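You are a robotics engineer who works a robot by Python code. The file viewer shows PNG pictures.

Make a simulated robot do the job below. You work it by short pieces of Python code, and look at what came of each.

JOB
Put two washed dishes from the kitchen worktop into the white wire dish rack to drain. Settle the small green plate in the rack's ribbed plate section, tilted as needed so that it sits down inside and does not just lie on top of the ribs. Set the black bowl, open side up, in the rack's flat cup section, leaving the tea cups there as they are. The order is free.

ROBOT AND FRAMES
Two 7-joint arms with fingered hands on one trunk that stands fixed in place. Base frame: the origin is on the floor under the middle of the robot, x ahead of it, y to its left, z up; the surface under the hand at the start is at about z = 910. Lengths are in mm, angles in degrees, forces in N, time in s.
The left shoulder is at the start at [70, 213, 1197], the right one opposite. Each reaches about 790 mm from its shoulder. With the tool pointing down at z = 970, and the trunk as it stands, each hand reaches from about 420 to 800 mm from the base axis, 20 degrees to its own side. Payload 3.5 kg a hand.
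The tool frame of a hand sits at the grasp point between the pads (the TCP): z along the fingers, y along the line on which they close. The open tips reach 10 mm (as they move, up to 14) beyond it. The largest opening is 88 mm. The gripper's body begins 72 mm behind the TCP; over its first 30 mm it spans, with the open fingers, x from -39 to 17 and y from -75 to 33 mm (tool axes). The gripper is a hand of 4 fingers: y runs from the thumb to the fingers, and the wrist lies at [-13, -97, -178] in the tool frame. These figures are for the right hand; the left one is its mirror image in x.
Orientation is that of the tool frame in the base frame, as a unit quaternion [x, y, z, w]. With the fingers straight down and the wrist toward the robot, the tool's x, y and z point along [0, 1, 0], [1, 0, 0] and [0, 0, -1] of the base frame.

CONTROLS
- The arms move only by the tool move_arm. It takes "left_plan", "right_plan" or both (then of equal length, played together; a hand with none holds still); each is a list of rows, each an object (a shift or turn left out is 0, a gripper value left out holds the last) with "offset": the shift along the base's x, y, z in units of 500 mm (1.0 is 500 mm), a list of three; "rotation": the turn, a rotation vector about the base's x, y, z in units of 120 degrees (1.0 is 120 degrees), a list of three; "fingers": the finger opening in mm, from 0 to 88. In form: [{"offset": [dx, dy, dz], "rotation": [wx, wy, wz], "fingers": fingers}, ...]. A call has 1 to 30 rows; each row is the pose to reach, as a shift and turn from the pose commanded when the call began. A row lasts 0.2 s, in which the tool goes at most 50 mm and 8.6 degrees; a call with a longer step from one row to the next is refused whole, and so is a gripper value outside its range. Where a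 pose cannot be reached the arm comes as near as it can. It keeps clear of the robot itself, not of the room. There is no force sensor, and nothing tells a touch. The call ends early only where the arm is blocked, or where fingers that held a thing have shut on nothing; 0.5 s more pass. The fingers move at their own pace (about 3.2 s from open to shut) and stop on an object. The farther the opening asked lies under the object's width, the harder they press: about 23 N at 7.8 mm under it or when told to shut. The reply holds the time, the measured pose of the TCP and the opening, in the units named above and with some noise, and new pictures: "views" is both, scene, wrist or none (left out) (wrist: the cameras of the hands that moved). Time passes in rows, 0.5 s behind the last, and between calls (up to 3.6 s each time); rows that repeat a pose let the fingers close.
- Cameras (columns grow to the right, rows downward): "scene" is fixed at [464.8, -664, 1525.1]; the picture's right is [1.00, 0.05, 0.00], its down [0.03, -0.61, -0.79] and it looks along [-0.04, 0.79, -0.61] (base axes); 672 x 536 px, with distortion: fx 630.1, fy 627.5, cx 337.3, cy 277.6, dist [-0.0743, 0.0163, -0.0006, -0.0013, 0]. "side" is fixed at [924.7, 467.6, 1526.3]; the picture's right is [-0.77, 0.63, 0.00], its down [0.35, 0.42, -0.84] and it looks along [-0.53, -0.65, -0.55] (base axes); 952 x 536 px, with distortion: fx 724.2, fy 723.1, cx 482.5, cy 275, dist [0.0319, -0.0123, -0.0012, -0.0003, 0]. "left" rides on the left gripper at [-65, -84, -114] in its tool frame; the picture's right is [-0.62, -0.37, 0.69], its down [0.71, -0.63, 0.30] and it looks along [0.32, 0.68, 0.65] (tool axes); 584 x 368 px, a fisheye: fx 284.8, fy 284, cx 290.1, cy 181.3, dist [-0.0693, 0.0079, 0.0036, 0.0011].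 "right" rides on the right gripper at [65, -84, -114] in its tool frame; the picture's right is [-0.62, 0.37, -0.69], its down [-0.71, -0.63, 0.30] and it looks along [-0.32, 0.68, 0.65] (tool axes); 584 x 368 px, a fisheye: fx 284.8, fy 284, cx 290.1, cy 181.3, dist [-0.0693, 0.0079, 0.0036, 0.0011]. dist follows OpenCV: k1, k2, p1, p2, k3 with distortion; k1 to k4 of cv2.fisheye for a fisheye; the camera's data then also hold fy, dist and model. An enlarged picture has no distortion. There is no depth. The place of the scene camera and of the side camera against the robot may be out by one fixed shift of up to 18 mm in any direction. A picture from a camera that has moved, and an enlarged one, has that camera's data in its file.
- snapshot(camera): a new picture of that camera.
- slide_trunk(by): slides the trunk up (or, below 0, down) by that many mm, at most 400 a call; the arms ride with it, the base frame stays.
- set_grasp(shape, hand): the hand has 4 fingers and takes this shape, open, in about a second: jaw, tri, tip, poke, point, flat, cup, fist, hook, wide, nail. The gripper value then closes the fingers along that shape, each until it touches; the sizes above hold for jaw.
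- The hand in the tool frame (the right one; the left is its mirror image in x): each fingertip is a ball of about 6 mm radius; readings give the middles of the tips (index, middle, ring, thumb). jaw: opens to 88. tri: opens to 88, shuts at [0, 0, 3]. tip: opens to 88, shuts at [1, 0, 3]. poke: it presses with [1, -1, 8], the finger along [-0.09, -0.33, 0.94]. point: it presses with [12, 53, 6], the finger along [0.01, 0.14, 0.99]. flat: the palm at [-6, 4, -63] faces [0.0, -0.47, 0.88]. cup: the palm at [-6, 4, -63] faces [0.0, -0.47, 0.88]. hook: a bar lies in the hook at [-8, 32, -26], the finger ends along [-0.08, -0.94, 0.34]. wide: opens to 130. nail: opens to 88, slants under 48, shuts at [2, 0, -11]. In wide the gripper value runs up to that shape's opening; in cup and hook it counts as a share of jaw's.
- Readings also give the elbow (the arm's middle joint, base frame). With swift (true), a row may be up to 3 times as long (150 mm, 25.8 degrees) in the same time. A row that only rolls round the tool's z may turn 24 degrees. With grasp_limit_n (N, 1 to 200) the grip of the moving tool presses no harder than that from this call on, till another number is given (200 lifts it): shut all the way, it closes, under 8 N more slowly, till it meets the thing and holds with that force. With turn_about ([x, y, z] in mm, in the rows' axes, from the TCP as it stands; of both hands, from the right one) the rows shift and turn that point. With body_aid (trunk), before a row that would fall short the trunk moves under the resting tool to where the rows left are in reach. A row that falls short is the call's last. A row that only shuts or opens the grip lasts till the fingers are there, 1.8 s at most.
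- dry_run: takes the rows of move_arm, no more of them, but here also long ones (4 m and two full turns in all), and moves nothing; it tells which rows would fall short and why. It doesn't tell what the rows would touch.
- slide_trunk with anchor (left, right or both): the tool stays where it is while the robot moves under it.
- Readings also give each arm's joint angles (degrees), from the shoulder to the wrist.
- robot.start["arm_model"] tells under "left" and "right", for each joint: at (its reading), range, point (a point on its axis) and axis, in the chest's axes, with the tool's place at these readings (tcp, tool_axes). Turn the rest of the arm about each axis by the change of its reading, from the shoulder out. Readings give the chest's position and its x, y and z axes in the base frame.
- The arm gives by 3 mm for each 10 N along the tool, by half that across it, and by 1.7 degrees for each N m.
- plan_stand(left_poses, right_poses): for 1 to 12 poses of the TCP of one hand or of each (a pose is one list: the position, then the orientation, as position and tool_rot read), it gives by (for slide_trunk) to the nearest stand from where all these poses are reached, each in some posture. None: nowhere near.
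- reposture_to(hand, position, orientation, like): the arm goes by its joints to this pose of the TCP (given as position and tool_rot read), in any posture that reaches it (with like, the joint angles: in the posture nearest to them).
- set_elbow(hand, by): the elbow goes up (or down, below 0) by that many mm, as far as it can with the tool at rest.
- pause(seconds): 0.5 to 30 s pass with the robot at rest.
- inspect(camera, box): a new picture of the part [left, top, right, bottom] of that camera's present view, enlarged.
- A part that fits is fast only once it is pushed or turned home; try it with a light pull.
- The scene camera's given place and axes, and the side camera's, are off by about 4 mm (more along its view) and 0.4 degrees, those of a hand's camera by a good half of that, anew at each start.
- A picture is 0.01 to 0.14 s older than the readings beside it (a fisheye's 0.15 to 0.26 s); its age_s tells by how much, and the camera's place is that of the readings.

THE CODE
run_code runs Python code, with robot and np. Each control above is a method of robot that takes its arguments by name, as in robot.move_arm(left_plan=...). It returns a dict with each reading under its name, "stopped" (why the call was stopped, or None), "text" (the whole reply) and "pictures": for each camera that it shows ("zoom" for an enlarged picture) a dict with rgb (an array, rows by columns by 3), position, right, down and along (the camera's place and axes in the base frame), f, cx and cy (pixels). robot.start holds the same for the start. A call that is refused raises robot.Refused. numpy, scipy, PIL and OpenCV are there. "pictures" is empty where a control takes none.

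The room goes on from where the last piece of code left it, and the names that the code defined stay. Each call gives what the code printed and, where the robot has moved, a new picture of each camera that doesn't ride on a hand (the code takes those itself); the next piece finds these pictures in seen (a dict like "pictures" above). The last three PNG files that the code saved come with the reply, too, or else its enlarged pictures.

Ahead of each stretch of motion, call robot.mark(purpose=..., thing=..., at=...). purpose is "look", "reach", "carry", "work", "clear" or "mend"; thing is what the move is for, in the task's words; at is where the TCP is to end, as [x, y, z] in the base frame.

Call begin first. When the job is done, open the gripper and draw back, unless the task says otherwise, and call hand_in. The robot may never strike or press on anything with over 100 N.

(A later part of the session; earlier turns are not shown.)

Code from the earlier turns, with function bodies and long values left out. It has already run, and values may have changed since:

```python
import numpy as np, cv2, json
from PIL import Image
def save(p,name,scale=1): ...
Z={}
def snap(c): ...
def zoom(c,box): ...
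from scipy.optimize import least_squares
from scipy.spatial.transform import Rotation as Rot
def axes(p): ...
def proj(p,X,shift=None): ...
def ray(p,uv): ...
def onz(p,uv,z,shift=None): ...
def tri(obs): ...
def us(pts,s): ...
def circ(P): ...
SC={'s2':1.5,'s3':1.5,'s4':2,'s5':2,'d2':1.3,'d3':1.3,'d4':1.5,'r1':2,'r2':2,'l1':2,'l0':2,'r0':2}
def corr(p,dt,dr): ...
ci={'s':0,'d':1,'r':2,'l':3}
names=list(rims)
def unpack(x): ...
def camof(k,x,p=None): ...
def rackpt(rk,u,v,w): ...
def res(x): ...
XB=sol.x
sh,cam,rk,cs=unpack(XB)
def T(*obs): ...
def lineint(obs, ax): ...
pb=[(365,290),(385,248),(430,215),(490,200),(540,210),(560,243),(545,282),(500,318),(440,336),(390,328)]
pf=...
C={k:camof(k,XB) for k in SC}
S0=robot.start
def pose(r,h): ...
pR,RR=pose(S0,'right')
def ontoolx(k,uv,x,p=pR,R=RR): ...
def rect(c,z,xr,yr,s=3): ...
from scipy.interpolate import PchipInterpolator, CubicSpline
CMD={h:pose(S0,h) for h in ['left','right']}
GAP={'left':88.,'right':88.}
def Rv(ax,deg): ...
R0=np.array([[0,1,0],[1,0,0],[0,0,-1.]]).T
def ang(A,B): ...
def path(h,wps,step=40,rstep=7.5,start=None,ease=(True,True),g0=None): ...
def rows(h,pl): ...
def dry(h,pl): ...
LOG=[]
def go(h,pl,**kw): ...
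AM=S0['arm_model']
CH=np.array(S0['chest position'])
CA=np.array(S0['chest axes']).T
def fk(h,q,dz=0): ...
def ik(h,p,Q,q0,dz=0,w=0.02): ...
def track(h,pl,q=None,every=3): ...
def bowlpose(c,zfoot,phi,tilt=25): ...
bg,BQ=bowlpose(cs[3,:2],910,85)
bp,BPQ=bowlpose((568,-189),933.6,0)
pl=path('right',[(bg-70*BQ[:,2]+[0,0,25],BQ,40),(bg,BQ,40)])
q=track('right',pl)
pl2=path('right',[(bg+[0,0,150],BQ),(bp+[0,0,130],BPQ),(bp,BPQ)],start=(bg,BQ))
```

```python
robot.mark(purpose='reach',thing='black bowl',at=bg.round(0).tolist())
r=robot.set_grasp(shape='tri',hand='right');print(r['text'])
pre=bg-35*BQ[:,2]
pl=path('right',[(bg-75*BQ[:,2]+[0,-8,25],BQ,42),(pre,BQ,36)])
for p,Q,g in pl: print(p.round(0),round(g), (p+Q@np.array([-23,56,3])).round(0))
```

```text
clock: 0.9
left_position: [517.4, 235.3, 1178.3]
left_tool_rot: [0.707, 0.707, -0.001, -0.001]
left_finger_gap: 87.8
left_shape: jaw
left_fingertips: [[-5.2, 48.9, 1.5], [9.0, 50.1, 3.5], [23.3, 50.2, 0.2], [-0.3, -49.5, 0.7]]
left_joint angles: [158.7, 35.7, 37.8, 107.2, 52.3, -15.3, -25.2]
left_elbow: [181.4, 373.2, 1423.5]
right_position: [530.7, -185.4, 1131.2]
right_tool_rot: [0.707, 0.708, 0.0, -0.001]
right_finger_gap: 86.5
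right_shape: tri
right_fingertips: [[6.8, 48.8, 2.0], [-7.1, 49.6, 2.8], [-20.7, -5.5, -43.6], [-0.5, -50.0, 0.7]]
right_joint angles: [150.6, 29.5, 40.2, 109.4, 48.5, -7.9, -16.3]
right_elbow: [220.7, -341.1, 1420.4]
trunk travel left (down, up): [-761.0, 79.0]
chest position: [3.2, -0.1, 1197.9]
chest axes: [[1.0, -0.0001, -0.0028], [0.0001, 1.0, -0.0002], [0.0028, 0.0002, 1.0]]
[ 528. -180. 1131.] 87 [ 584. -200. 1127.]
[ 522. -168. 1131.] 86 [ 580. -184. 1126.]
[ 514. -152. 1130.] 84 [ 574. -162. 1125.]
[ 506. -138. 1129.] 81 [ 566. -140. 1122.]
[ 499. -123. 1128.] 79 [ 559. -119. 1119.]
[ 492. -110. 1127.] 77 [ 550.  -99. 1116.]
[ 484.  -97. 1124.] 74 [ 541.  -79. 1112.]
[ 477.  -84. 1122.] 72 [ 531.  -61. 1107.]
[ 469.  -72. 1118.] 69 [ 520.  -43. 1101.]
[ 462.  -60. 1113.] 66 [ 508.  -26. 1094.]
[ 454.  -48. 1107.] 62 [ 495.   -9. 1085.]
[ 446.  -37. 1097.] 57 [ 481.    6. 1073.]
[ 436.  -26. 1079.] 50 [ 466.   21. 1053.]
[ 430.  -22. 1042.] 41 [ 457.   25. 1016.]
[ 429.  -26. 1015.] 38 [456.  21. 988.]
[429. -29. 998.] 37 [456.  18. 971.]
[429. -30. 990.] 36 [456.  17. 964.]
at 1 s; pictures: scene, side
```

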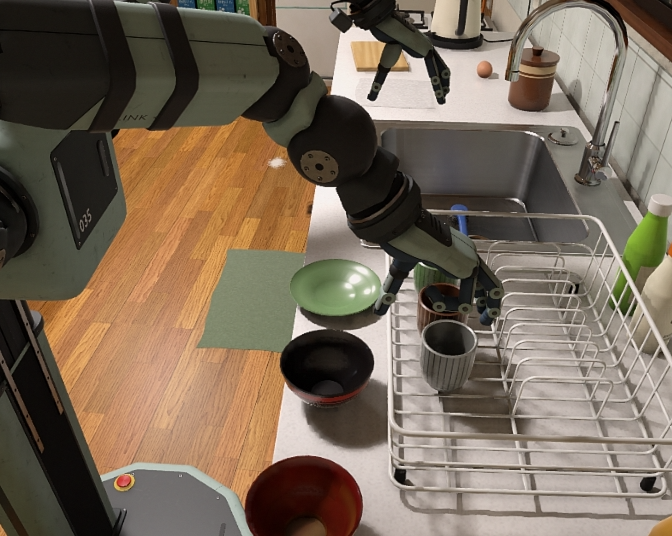

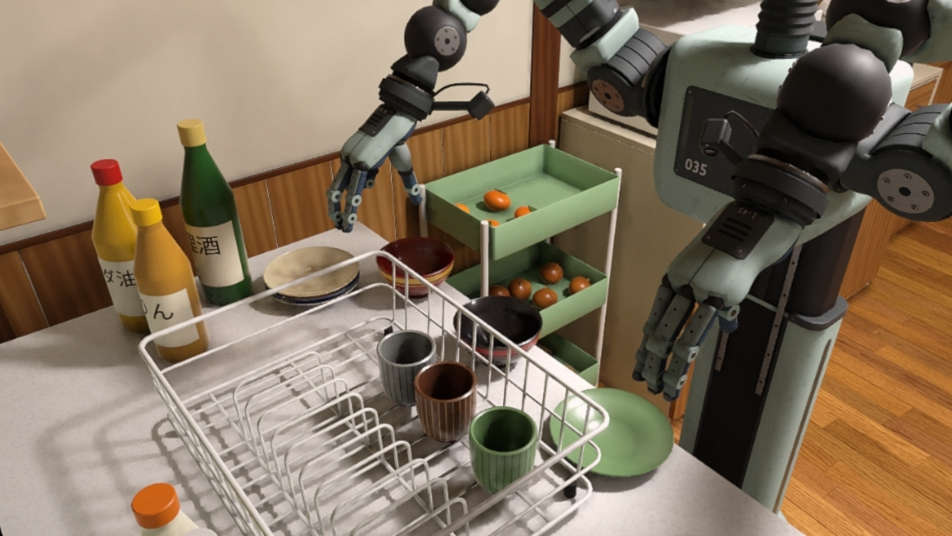

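```python
r=go('right',pl)
def cz(cam,box):
    p=zoom(cam,box);return camof({'scene':'s','side':'d','right':'r','left':'l'}[cam],XB,p)
def csnap(cam):
    p=snap(cam);return camof({'scene':'s','side':'d','right':'r','left':'l'}[cam],XB,p)
def circle(c,r,n=(0,0,1),m=48):
    n=np.array(n,float);n/=np.linalg.norm(n);a=np.cross(n,[1,0,0] if abs(n[0])<.9 else [0,1,0]);a/=np.linalg.norm(a);b=np.cross(n,a)
    t=np.linspace(0,2*np.pi,m,endpoint=False);return np.array(c)+r*(np.outer(np.cos(t),a)+np.outer(np.sin(t),b))
def over(c,name,sets=(),s=2):
    im=np.array(Image.fromarray(np.asarray(c['rgb']).astype(np.uint8)).resize((int(c['rgb'].shape[1]*s),int(c['rgb'].shape[0]*s)),Image.LANCZOS))
    cols=[(255,0,255),(0,255,255),(255,255,0),(255,0,0)]
    for j,X in enumerate(sets):
        for u,v in (proj(c,X)+.5)*s-.5:
            if abs(u)<5000 and abs(v)<5000: cv2.circle(im,(int(round(u)),int(round(v))),2,cols[j%4],-1)
    Image.fromarray(im).save(name)
def tips(r,h):
    p,Q=pose(r,h);return p+np.array(r[h+'_fingertips'])@Q.T
sets=[circle(cs[3,:3],58.4),tips(r,'right'),[bg+3*BQ[:,2]]]
a=csnap('right');over(a,'a.png',sets)
b=cz('scene',[255,270,405,410]);over(b,'b.png',sets,1.5)
c=cz('side',[420,220,620,370]);over(c,'c.png',sets,1.3)
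```

```text
stopped None | pos [427.9 -32.5 992.2] err [-0.8 -2.3  1.8] [-0.1 -0.1  0.2] gap 35.2 
 tips [[7.1, 23.8, 3.2], [-8.4, 23.7, 3.0], [-21.1, -6.2, -45.7], [0.7, -23.8, 3.1]] 
 joints [133.0, 5.4, 43.1, 105.0, 26.6, -28.7, -72.7] elbow [302.1, -221.1, 1385.2] chest [3.1, 0.3, 1196.3]
at 5 s; pictures: scene, side, a.png, b.png, c.png
```

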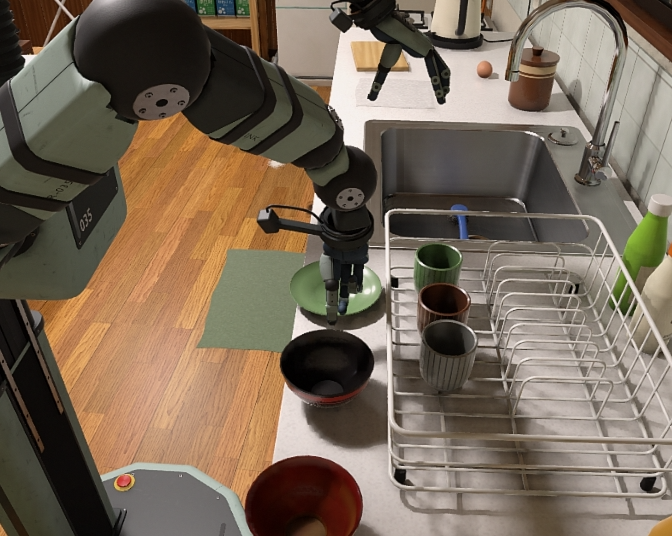

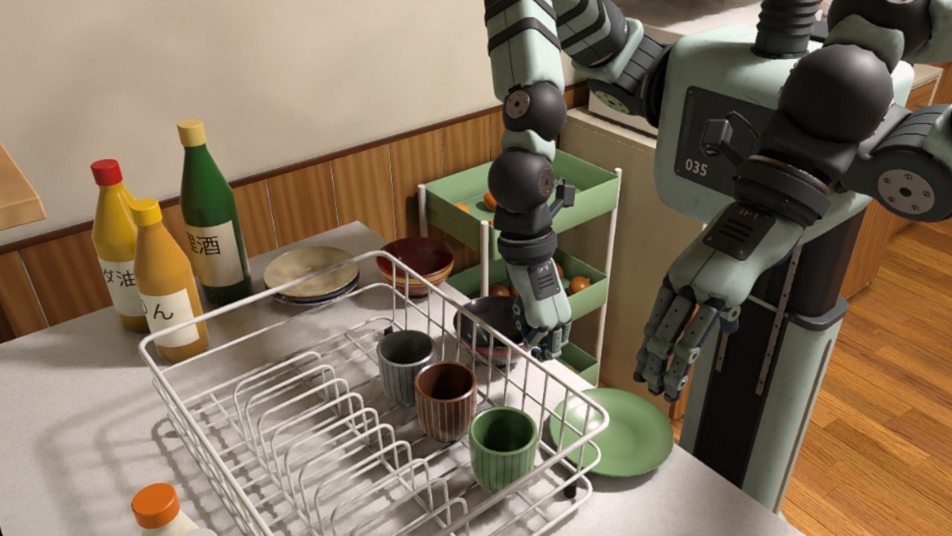

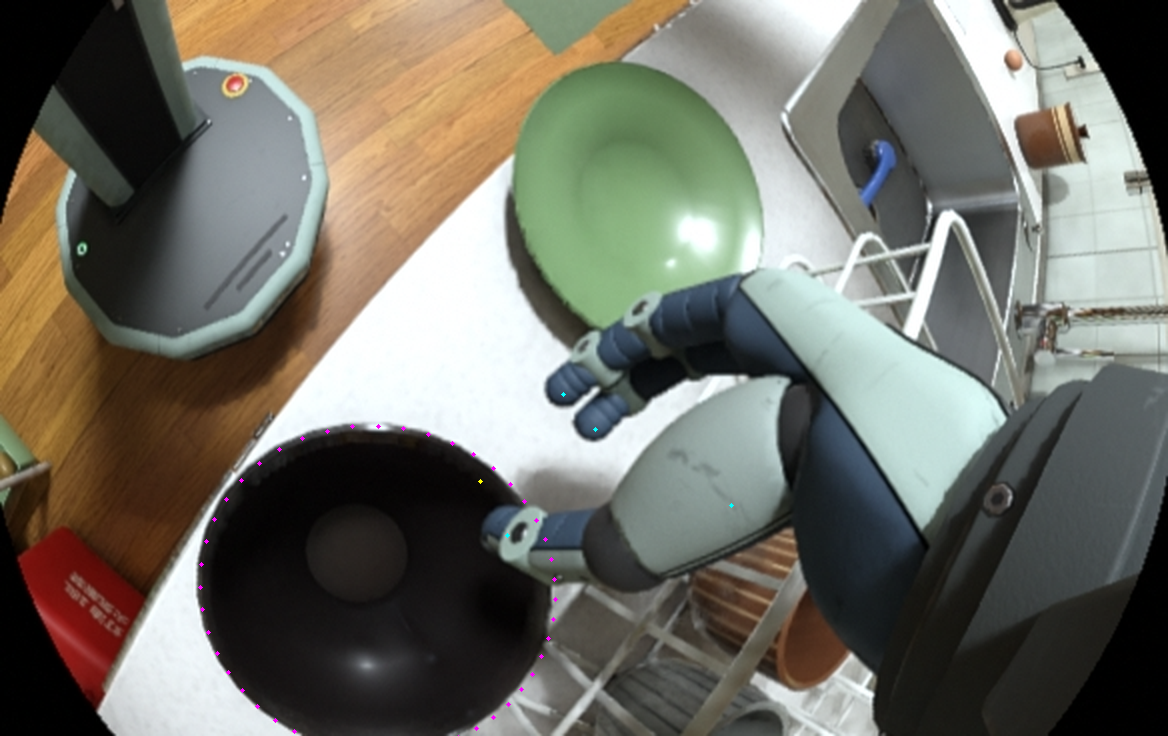

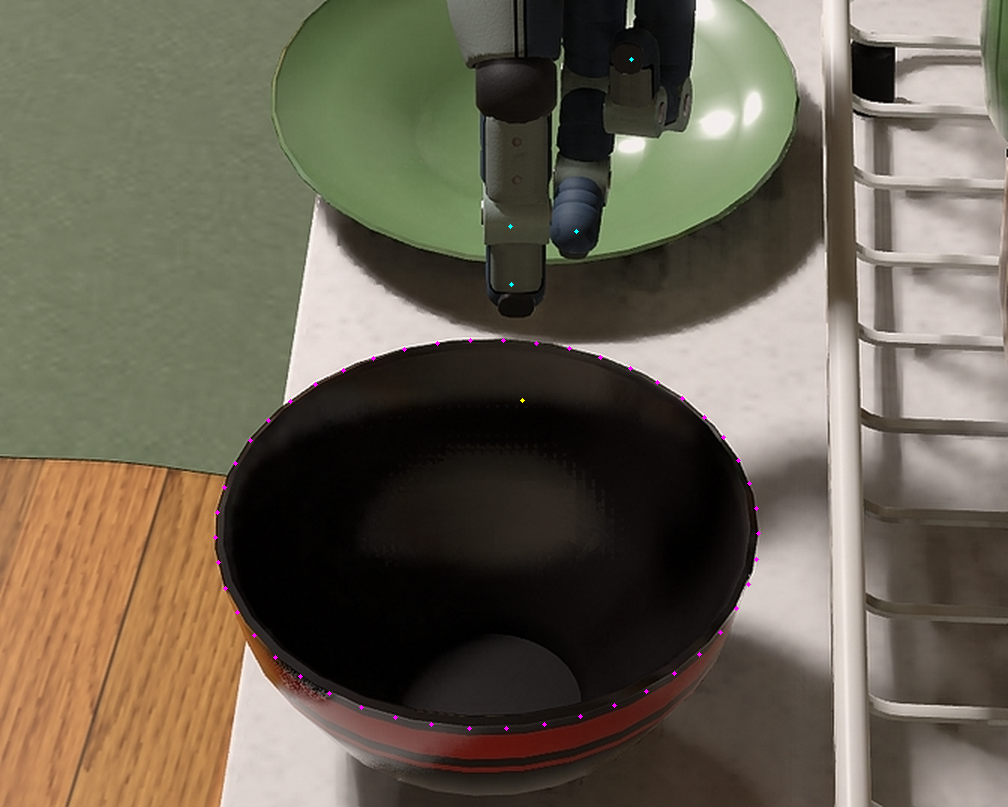

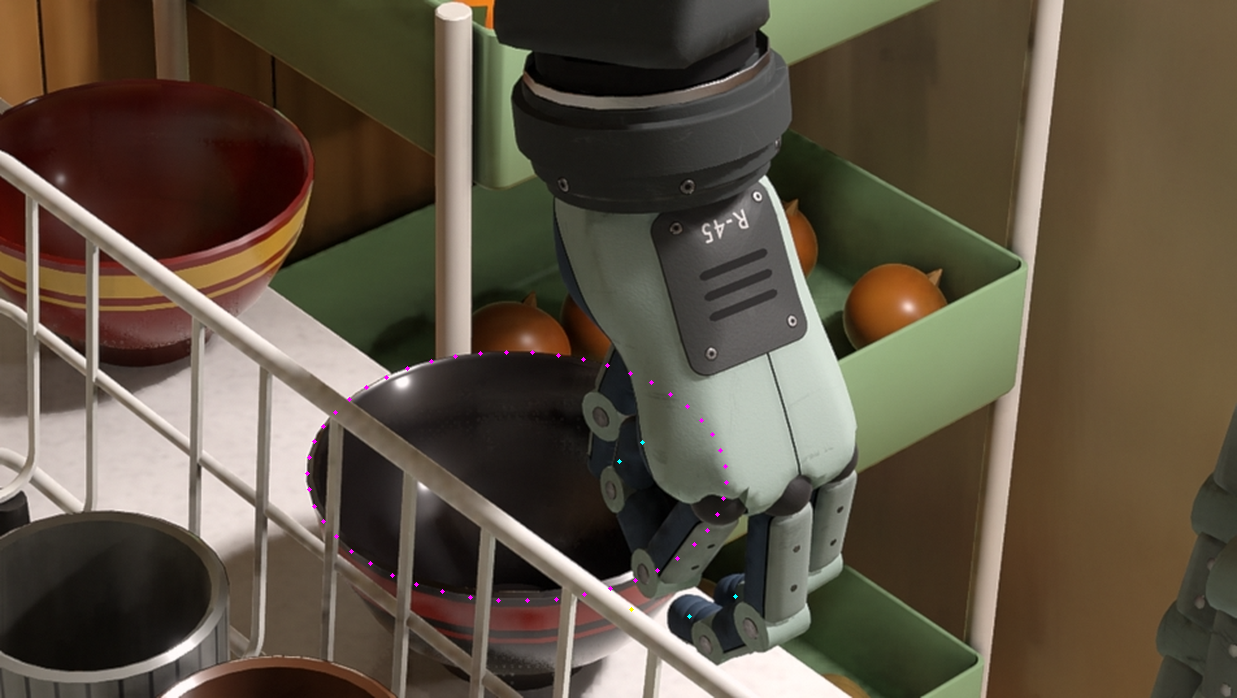

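```python
rr=robot.snapshot(camera='right');print(rr.get('right_position'))
def edgefit(c,X,chan,sign,w=5,thr=8):
    img=np.asarray(c['rgb']).astype(np.float32);F=cv2.GaussianBlur(chan(img).astype(np.float32),(0,0),0.8)
    uv=proj(c,X);t=np.roll(uv,-1,0)-np.roll(uv,1,0);n=np.c_[t[:,1],-t[:,0]];n/=np.linalg.norm(n,axis=1,keepdims=True)
    n*=np.sign(((uv-uv.mean(0))*n).sum(1))[:,None];out=[]
    from scipy.ndimage import map_coordinates
    s=np.arange(-w,w+.01,.1)
    for p,d in zip(uv,n):
        q=p+np.outer(s,d)
        if q.min()<1 or q[:,0].max()>F.shape[1]-2 or q[:,1].max()>F.shape[0]-2: continue
        v=map_coordinates(F,[q[:,1],q[:,0]],order=3);g=sign*np.gradient(v,s);i=g.argmax()
        if g[i]>thr and 2<i<len(s)-3: out.append(q[i])
    return np.array(out)
lum=lambda im:im.mean(2); grn=lambda im:im[...,1]-(im[...,0]+im[...,2])/2
def fitflat(c,uv,c0,R):
    f=lambda x:np.linalg.norm(onz(c,uv,x[2])[:,:2]-x[:2],axis=1)-R
    s=least_squares(f,c0,loss='cauchy',f_scale=.4);return s.x,np.median(np.abs(s.fun)),len(uv)
print(fitflat(a,edgefit(a,circle(cs[3,:3],58.4,m=90),lum,1),cs[3,:3],58.4))
print(fitflat(a,edgefit(a,circle(cs[4,:3],69.7,m=90),grn,-1,thr=3),cs[4,:3],69.7))
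a2=cz('right',[220,130,400,310]);over(a2,'a.png',[],2)
a3=cz('right',[245,15,395,175]);over(a3,'b.png',[circle(cs[4,:3],69.7)],2)
print(fitflat(a3,edgefit(a3,circle(cs[4,:3],69.7,m=90),grn,-1,w=12,thr=3),cs[4,:3],69.7))
```

```text
None
(array([421.31, -99.96, 969.33]), np.float64(0.08574499325365537), 65)
(array([420.53,  99.94, 930.9 ]), np.float64(0.18229308615484996), 64)
(array([420.93,  99.56, 931.72]), np.float64(0.09477594184144778), 67)
at 5 s; pictures: a.png, b.png
```

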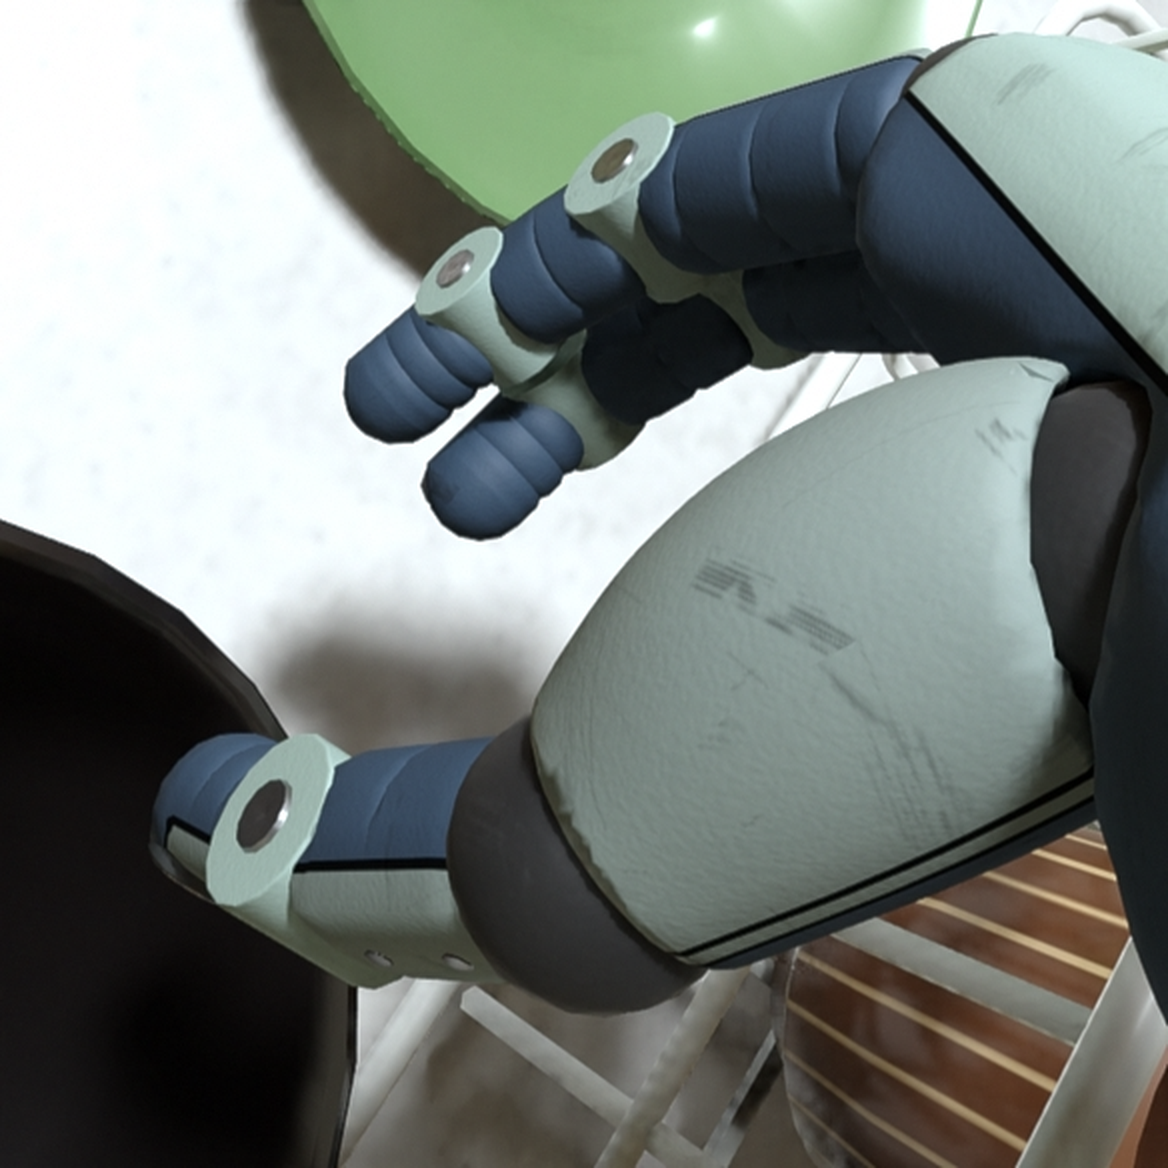

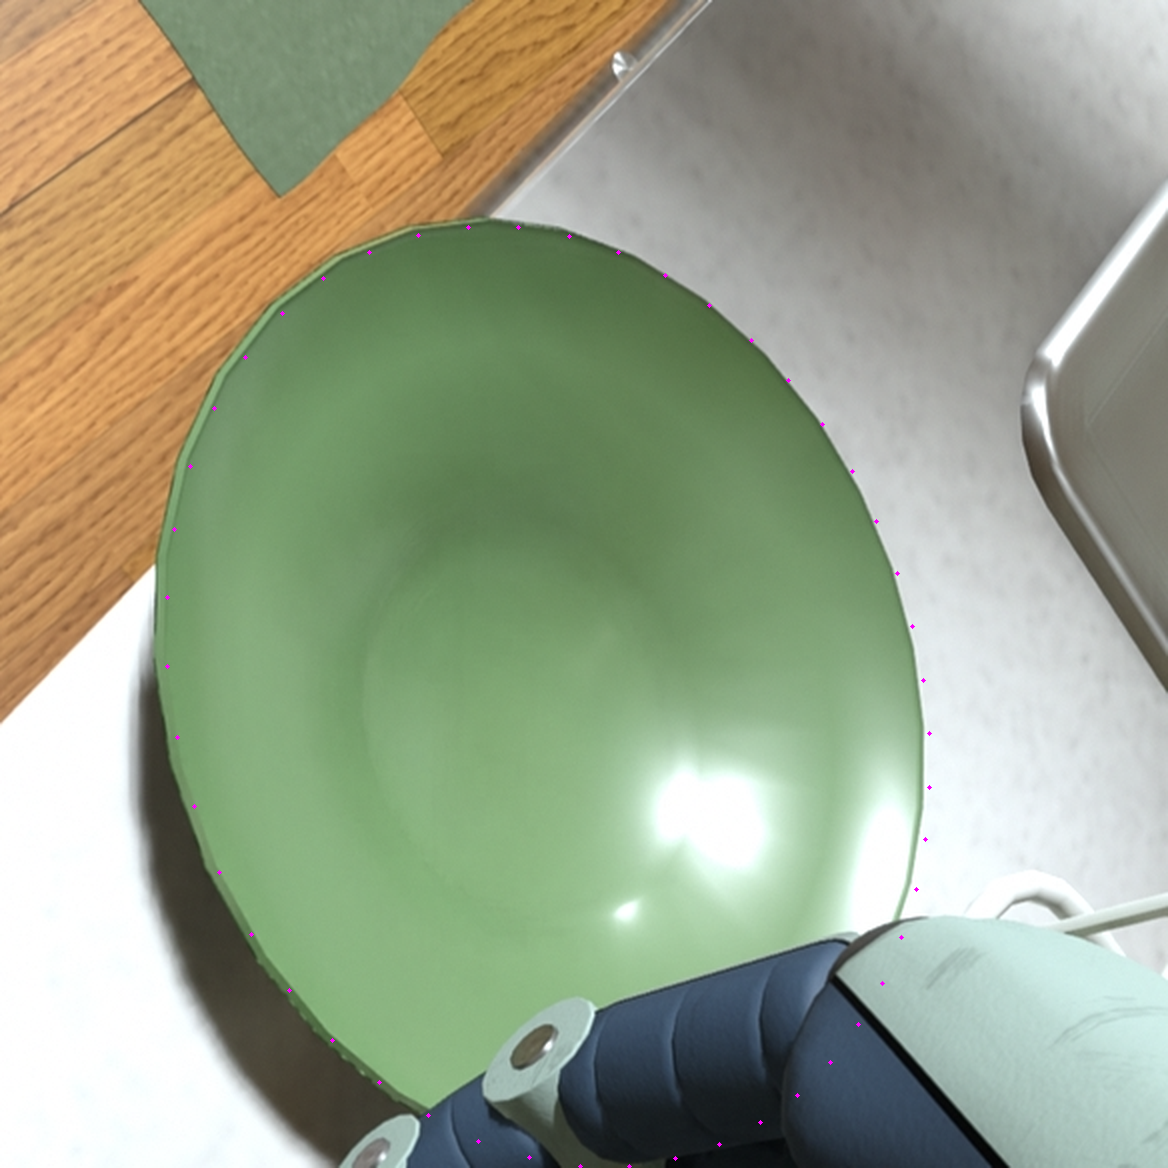

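```python
def handcorr(p,h):
    i=ci[h[0]];cam=unpack(XB)[1];A0=axes(Z[h[0]+'0']);A=axes(p);M=A.T@A0
    return corr(p,M@cam[i,:3],M@cam[i,3:])
def fixc(cam,p): return handcorr(p,cam) if cam in('left','right') else camof({'scene':'s','side':'d'}[cam],XB,p)
def cz(cam,box): return fixc(cam,zoom(cam,box))
def csnap(cam): return fixc(cam,snap(cam))
def toolfromcam(p,h):
    p0,Q0=pose(S0,h);c0=S0['pictures'][h];M=axes(p).T@axes(c0);return p['position']+M@(p0-c0['position']),M@Q0
print(toolfromcam(snap('right'),'right')[0])
CMD['right']=(pose(r,'right')[0],CMD['right'][1])
bg,BQ=bowlpose((422.4,-99.8),908.5,85);bg=bg+Rv('z',85)@[-0.6,0,0]
pl=path('right',[(bg,BQ,26)],step=20)+[(bg,BQ,0)]
r=go('right',pl)
a=csnap('right');over(a,'a.png',[circle(cs[3,:3],58.4)])
b=cz('scene',[255,280,405,420]);over(b,'b.png',[circle(cs[3,:3],58.4)],1.5)
```

```text
[427.75 -31.91 992.09]
stopped None | pos [426.7 -45.1 955.2] err [-0.4  0.5 -2. ] [-0.1 -0.1  0.2] gap 0.5 
 tips [[7.1, 3.4, 3.7], [-6.7, 2.4, 1.7], [-21.1, -5.8, -48.1], [-0.2, -8.1, 1.9]] 
 joints [128.5, 6.4, 41.3, 106.2, 26.5, -23.3, -74.9] elbow [314.9, -227.3, 1365.0] chest [3.1, 0.3, 1195.8]
at 8 s; pictures: scene, side, a.png, b.png
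```

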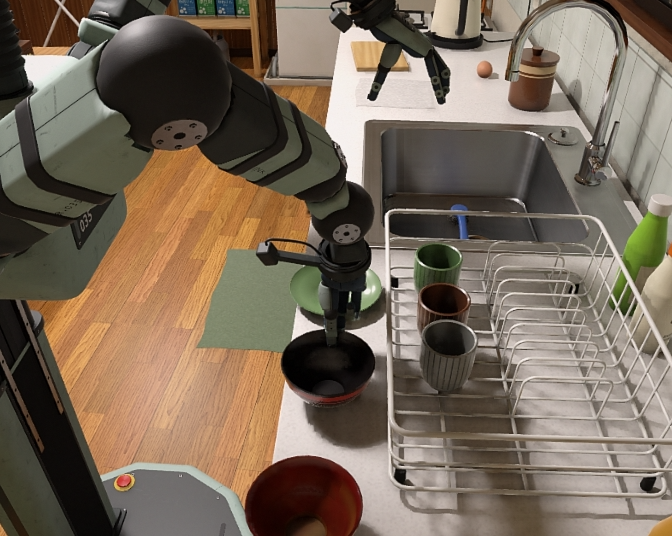

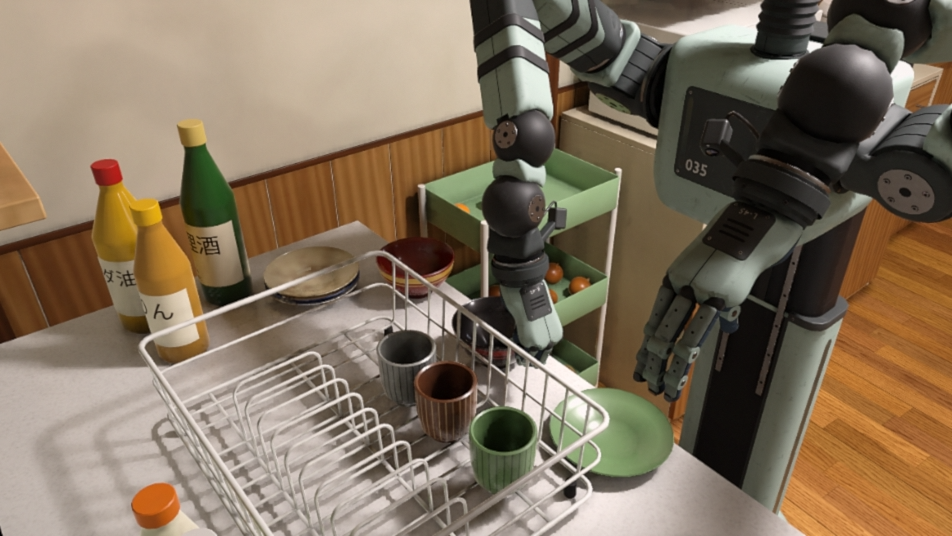

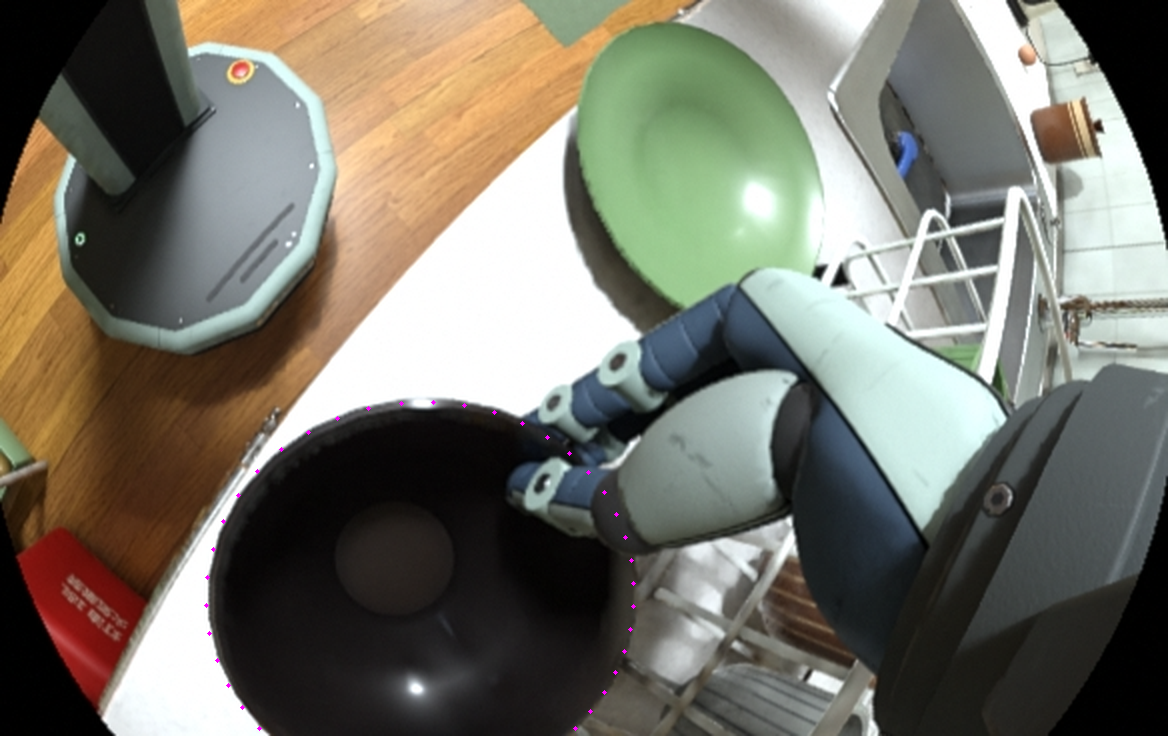

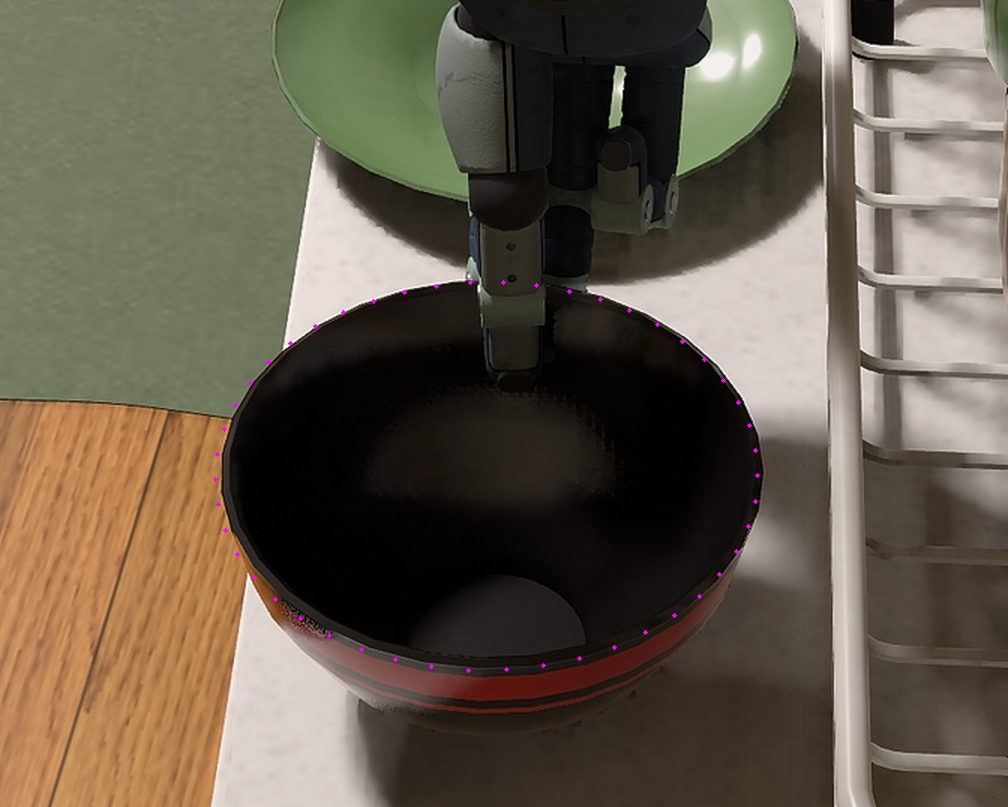

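```python
robot.mark(purpose='carry',thing='black bowl',at=bp.round(0).tolist())
rg=r
pl=[(bg+np.array([-dz*0.1,0,dz]),BQ,None) for dz in [3,9,18,27,33,35]]
r=go('right',pl)
cb=cs[3,:3]+[-2.5,0,35]
a=csnap('right');over(a,'a.png',[circle(cb,58.4)])
b=cz('scene',[255,270,405,420]);over(b,'b.png',[circle(cb,58.4)],1.5)
c=cz('side',[420,230,620,380]);over(c,'c.png',[circle(cb,58.4)],1.3)
```

```text
stopped None | pos [422.5 -45.9 992.4] err [-1.1 -0.3  0.2] [ 0.3 -0.2  0.1] gap 0.0 
 tips [[7.6, 1.1, 2.3], [-6.7, 2.4, 1.7], [-21.3, -4.1, -54.9], [-0.9, -6.8, 1.0]] 
 joints [133.6, 7.9, 43.0, 107.7, 27.3, -27.6, -73.7] elbow [297.3, -232.8, 1388.6] chest [3.2, 0.2, 1195.8]
at 10 s; pictures: scene, side, a.png, b.png, c.png
```

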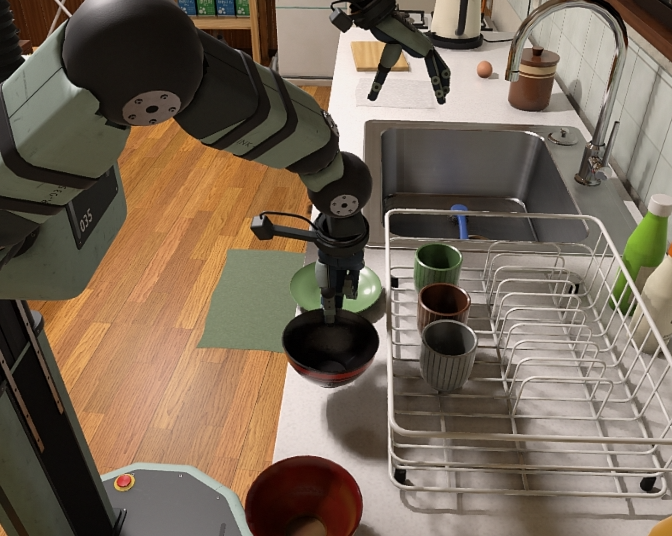

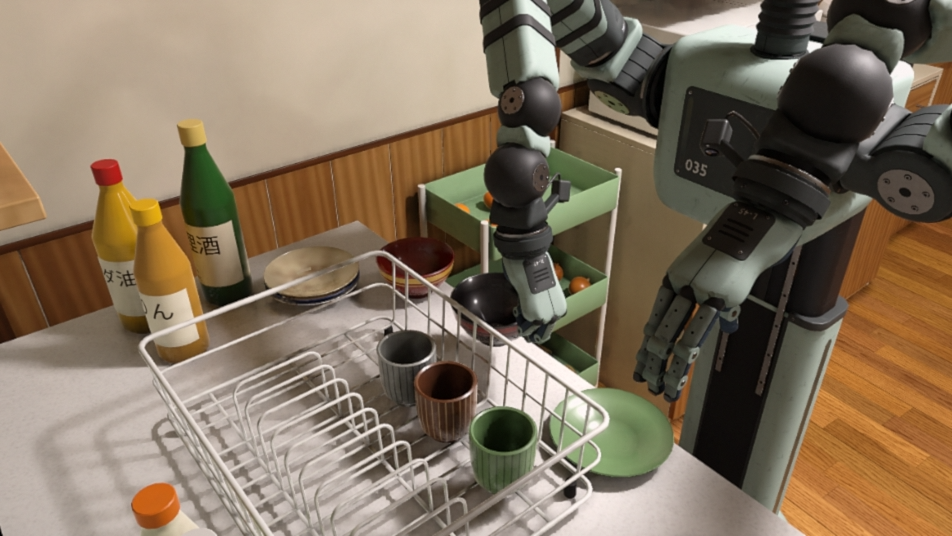

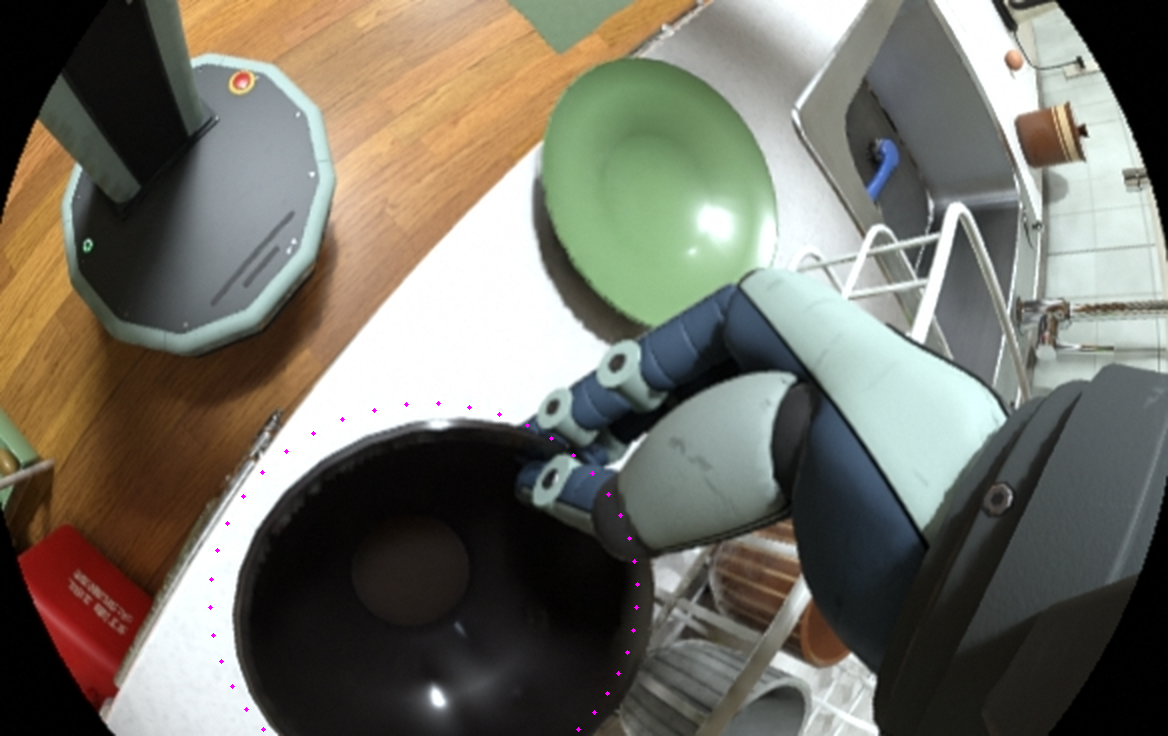

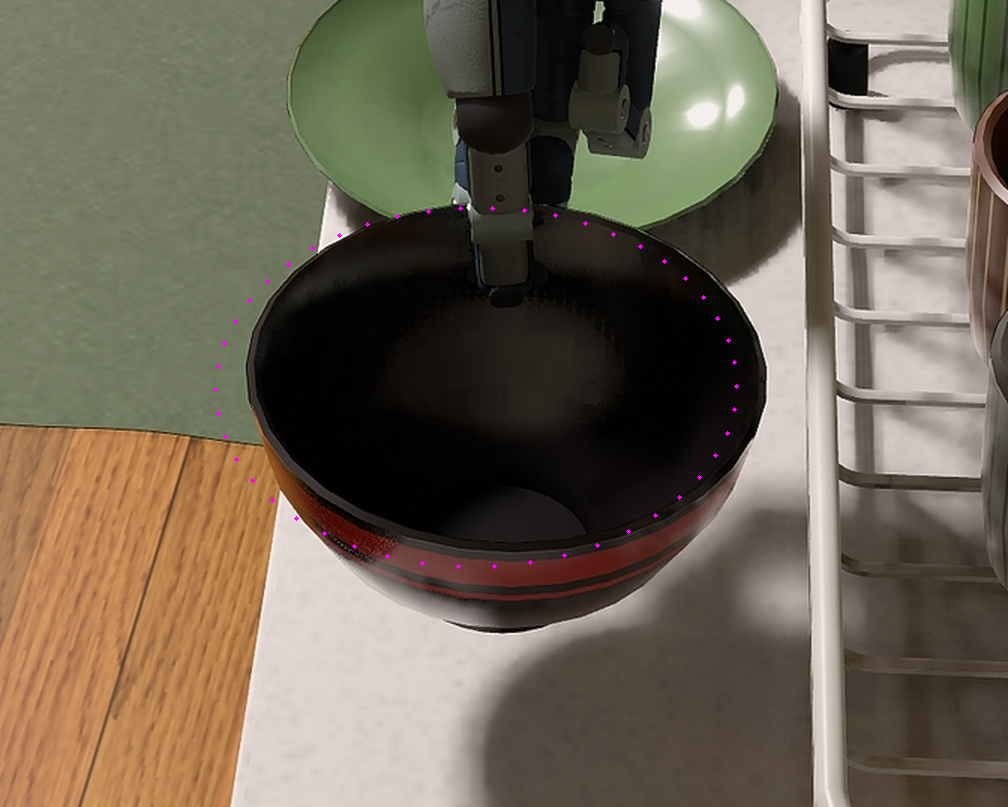

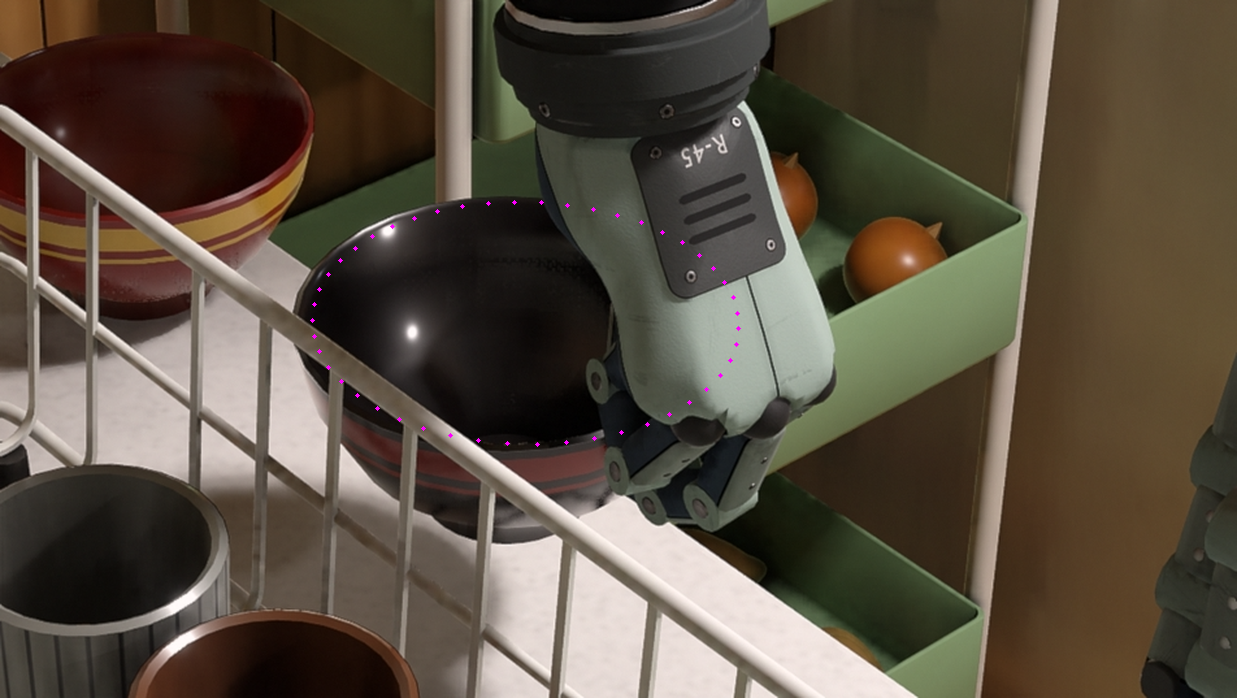

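```python
def fitcircle(obs,c0,n0,R):
    n0=np.array(n0,float);n0/=np.linalg.norm(n0);e1=np.cross(n0,[1,0,0] if abs(n0[0])<.9 else [0,1,0]);e1/=np.linalg.norm(e1);e2=np.cross(n0,e1)
    D=[(np.array(c['position']),ray(c,uv)) for c,uv in obs]
    def N(x): n=n0+x[3]*e1+x[4]*e2;return n/np.linalg.norm(n)
    def f(x):
        X=circle(x[:3],R,N(x),m=360);Tn=np.roll(X,-1,0)-np.roll(X,1,0);out=[]
        for o,d in D:
            V=X-o;dist=(V**2).sum(1)[None]-(d@V.T)**2;i=dist.argmin(1);m=np.cross(d,Tn[i]);m/=np.linalg.norm(m,axis=1,keepdims=True)
            out.append((V[i]*m).sum(1))
        return np.concatenate(out)
    s=least_squares(f,np.r_[c0,0,0],loss='soft_l1',f_scale=.5,x_scale=[1,1,1,.02,.02]);return s.x[:3],N(s.x),float(np.sqrt(np.mean(s.fun**2)))
oa=us([(233,615),(243,555),(275,500),(320,457),(380,429),(440,418),(500,423),(548,438),(653,590),(648,640),(625,695),(255,700),(280,734)],2)
ob=us([(246,370),(262,308),(310,258),(370,225),(440,207),(570,209),(650,232),(715,275),(755,325),(767,380),(748,440),(700,492),(630,535),(560,552),(490,555),(400,538),(330,505),(275,450)],1.5)
oc=us([(296,305),(315,265),(360,229),(430,204),(500,197),(540,200),(380,417),(450,441),(530,451),(595,448)],1.3)
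for obs in [[(a,oa),(b,ob),(c,oc)],[(b,ob),(c,oc)],[(a,oa)]]:
    print(fitcircle(obs,cb+[6,0,2],(0,0,1),58.4))
bc,bn,_=fitcircle([(a,oa),(b,ob),(c,oc)],cb+[6,0,2],(0,0,1),58.4)
p,Q=pose(r,'right');bct=Q.T@(bc-p);bnt=Q.T@bn;print(bct,bnt)
def align(u,v):
    ax=np.cross(u,v);return Rot.from_rotvec(ax/np.linalg.norm(ax)*np.arctan2(np.linalg.norm(ax),u@v)).as_matrix()
Q1=Rv('z',-87)@Q;Q1=align(Q1@bnt,np.array([0,0,1.]))@Q1
bp=np.array([568,-188.7,993.6])-Q1@bct;print(bp,Q1)
p0=CMD['right'][0]
pl=path('right',[(p0+[-5,0,75],BQ),(p0+[22,-15,118],Rv('z',-12)@BQ),(bp+[-35,22,128],Rv('z',10)@Q1),(bp+[0,0,95],Q1)],step=32,rstep=7)
pl=[(p,Q,None) for p,Q,g in pl]
def seg(a,b,r,st=2):
    a=np.array(a,float);b=np.array(b,float);n=int(np.linalg.norm(b-a)/st)+2;return np.c_[np.linspace(a,b,n),np.full(n,r)]
def loop(x0,x1,y0,y1,z,r): return np.vstack([seg((x0,y0,z),(x1,y0,z),r),seg((x1,y0,z),(x1,y1,z),r),seg((x1,y1,z),(x0,y1,z),r),seg((x0,y1,z),(x0,y0,z),r)])
OB={'top':loop(495.3,810.2,-256.9,157.4,1032.3,3.3),'mid':loop(499,807,-254,154,983,2.2),'bot':loop(502,804,-251,151,931,2.5),
 'wall':np.vstack([seg((502,y,931),(495.5,y,1032),1.8) for y in list(-144.3+30.11*np.arange(10))+[-194.7,-224.7]])}
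for j in range(3): OB[names[j]]=np.vstack([np.c_[circle(cs[j,:3]-[0,0,dz],33.9,m=90),np.zeros(90)] for dz in range(0,45,4)])
def rib(i):
    y=-144.3+30.11*i;xs=[(650.8,931.6),(650.8,995)]+[(662.8-12*np.cos(t),995.4+12*np.sin(t)) for t in np.linspace(0,np.pi/2,5)]+[(741.3+12*np.sin(t),995.4+12*np.cos(t)) for t in np.linspace(0,np.pi/2,5)]+[(753.3,931.6)]
    P=[(x,y-6.33*(z-931.6)/75.8,z) for x,z in xs];return np.vstack([seg(P[k],P[k+1],1.8) for k in range(len(P)-1)])
for i in range(10): OB['rib%d'%i]=rib(i)
def prof(pts): 
    return np.vstack([seg((*pts[i],0),(*pts[i+1],0),0,.5)[:,:2] for i in range(len(pts)-1)])
BOWL=prof([(58.4,0),(56.6,-10),(53.4,-20),(47.7,-30),(41.3,-40),(32,-50),(25,-54),(25,-60),(0,-60)])
from scipy.spatial import cKDTree
def clear(PR,c,n,k=3):
    tr=cKDTree(PR);o=[]
    for nm,X in OB.items():
        V=X[:,:3]-c;h=V@n;rr=np.sqrt(np.maximum((V**2).sum(1)-h*h,0));o.append((round(float((tr.query(np.c_[rr,h])[0]-X[:,3]).min()),1),nm))
    return sorted(o)[:k]
for p,Q,g in pl: print(p.round(0),clear(BOWL,p+Q@bct,Q@bnt))
print(clear(BOWL,bp+Q1@bct,Q1@bnt,5))
dry('right',pl+[(bp+[0,0,50],Q1,None),(bp,Q1,None)])
```

```text
(array([ 426.46,  -98.93, 1007.67]), array([0.01, 0.02, 1.  ]), 0.640472620591956)
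(array([ 426.71,  -99.3 , 1007.98]), array([0.01, 0.02, 1.  ]), 0.6201964956535955)
(array([ 426.43,  -98.86, 1005.44]), array([-0.01,  0.  ,  1.  ]), 0.09363508839460527)
[ -8.51 -54.06   8.11] [-0.01 -0.4  -0.92]
[ 621.1  -182.13  979.54] [[ 0.03  0.92 -0.4 ]
 [ 1.   -0.04  0.  ]
 [-0.01 -0.4  -0.92]]
[ 422.  -46. 1003.] [(11.9, 'wall'), (14.9, 'top'), (22.7, 'mid')]
[ 420.  -46. 1025.] [(11.3, 'top'), (14.4, 'wall'), (36.3, 'mid')]
[ 419.  -46. 1057.] [(23.6, 'top'), (26.6, 'wall'), (57.5, 'mid')]
[ 425.  -49. 1088.] [(38.2, 'top'), (40.8, 'wall'), (75.0, 'mid')]
[ 440.  -57. 1108.] [(44.2, 'top'), (46.1, 'wall'), (87.2, 'mid')]
[ 456.  -67. 1110.] [(39.3, 'top'), (41.3, 'wall'), (85.6, 'mid')]
[ 471.  -77. 1110.] [(34.4, 'top'), (37.3, 'wall'), (82.9, 'mid')]
[ 484.  -86. 1110.] [(31.0, 'top'), (33.3, 'wall'), (80.9, 'mid')]
[ 498.  -96. 1110.] [(29.2, 'top'), (31.0, 'wall'), (79.7, 'mid')]
[ 511. -106. 1110.] [(28.7, 'top'), (30.6, 'wall'), (77.5, 'grey')]
[ 525. -117. 1109.] [(28.4, 'top'), (30.2, 'wall'), (74.4, 'grey')]
[ 540. -127. 1109.] [(27.9, 'top'), (29.8, 'wall'), (71.3, 'grey')]
[ 555. -139. 1109.] [(27.4, 'top'), (29.2, 'wall'), (68.3, 'grey')]
[ 573. -151. 1108.] [(26.7, 'top'), (30.5, 'wall'), (66.0, 'grey')]
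[ 593. -165. 1105.] [(30.6, 'top'), (34.0, 'wall'), (62.6, 'grey')]
[ 609. -174. 1089.] [(31.8, 'top'), (34.0, 'wall'), (51.9, 'grey')]
[ 617. -180. 1079.] [(31.1, 'top'), (33.0, 'wall'), (47.2, 'grey')]
[ 621. -182. 1075.] [(28.1, 'top'), (33.6, 'wall'), (46.1, 'grey')]
[(6.5, 'mid'), (7.0, 'grey'), (10.1, 'wall'), (28.3, 'bot'), (31.4, 'rib0')]
every row is in reach
right fingertips at the last pose, as now bent (base frame): [[620.0, -174.0, 975.0], [621.0, -188.0, 976.0], [638.0, -202.0, 1031.0], [613.0, -182.0, 980.0]]
at 10 s; pictures: scene, side
```

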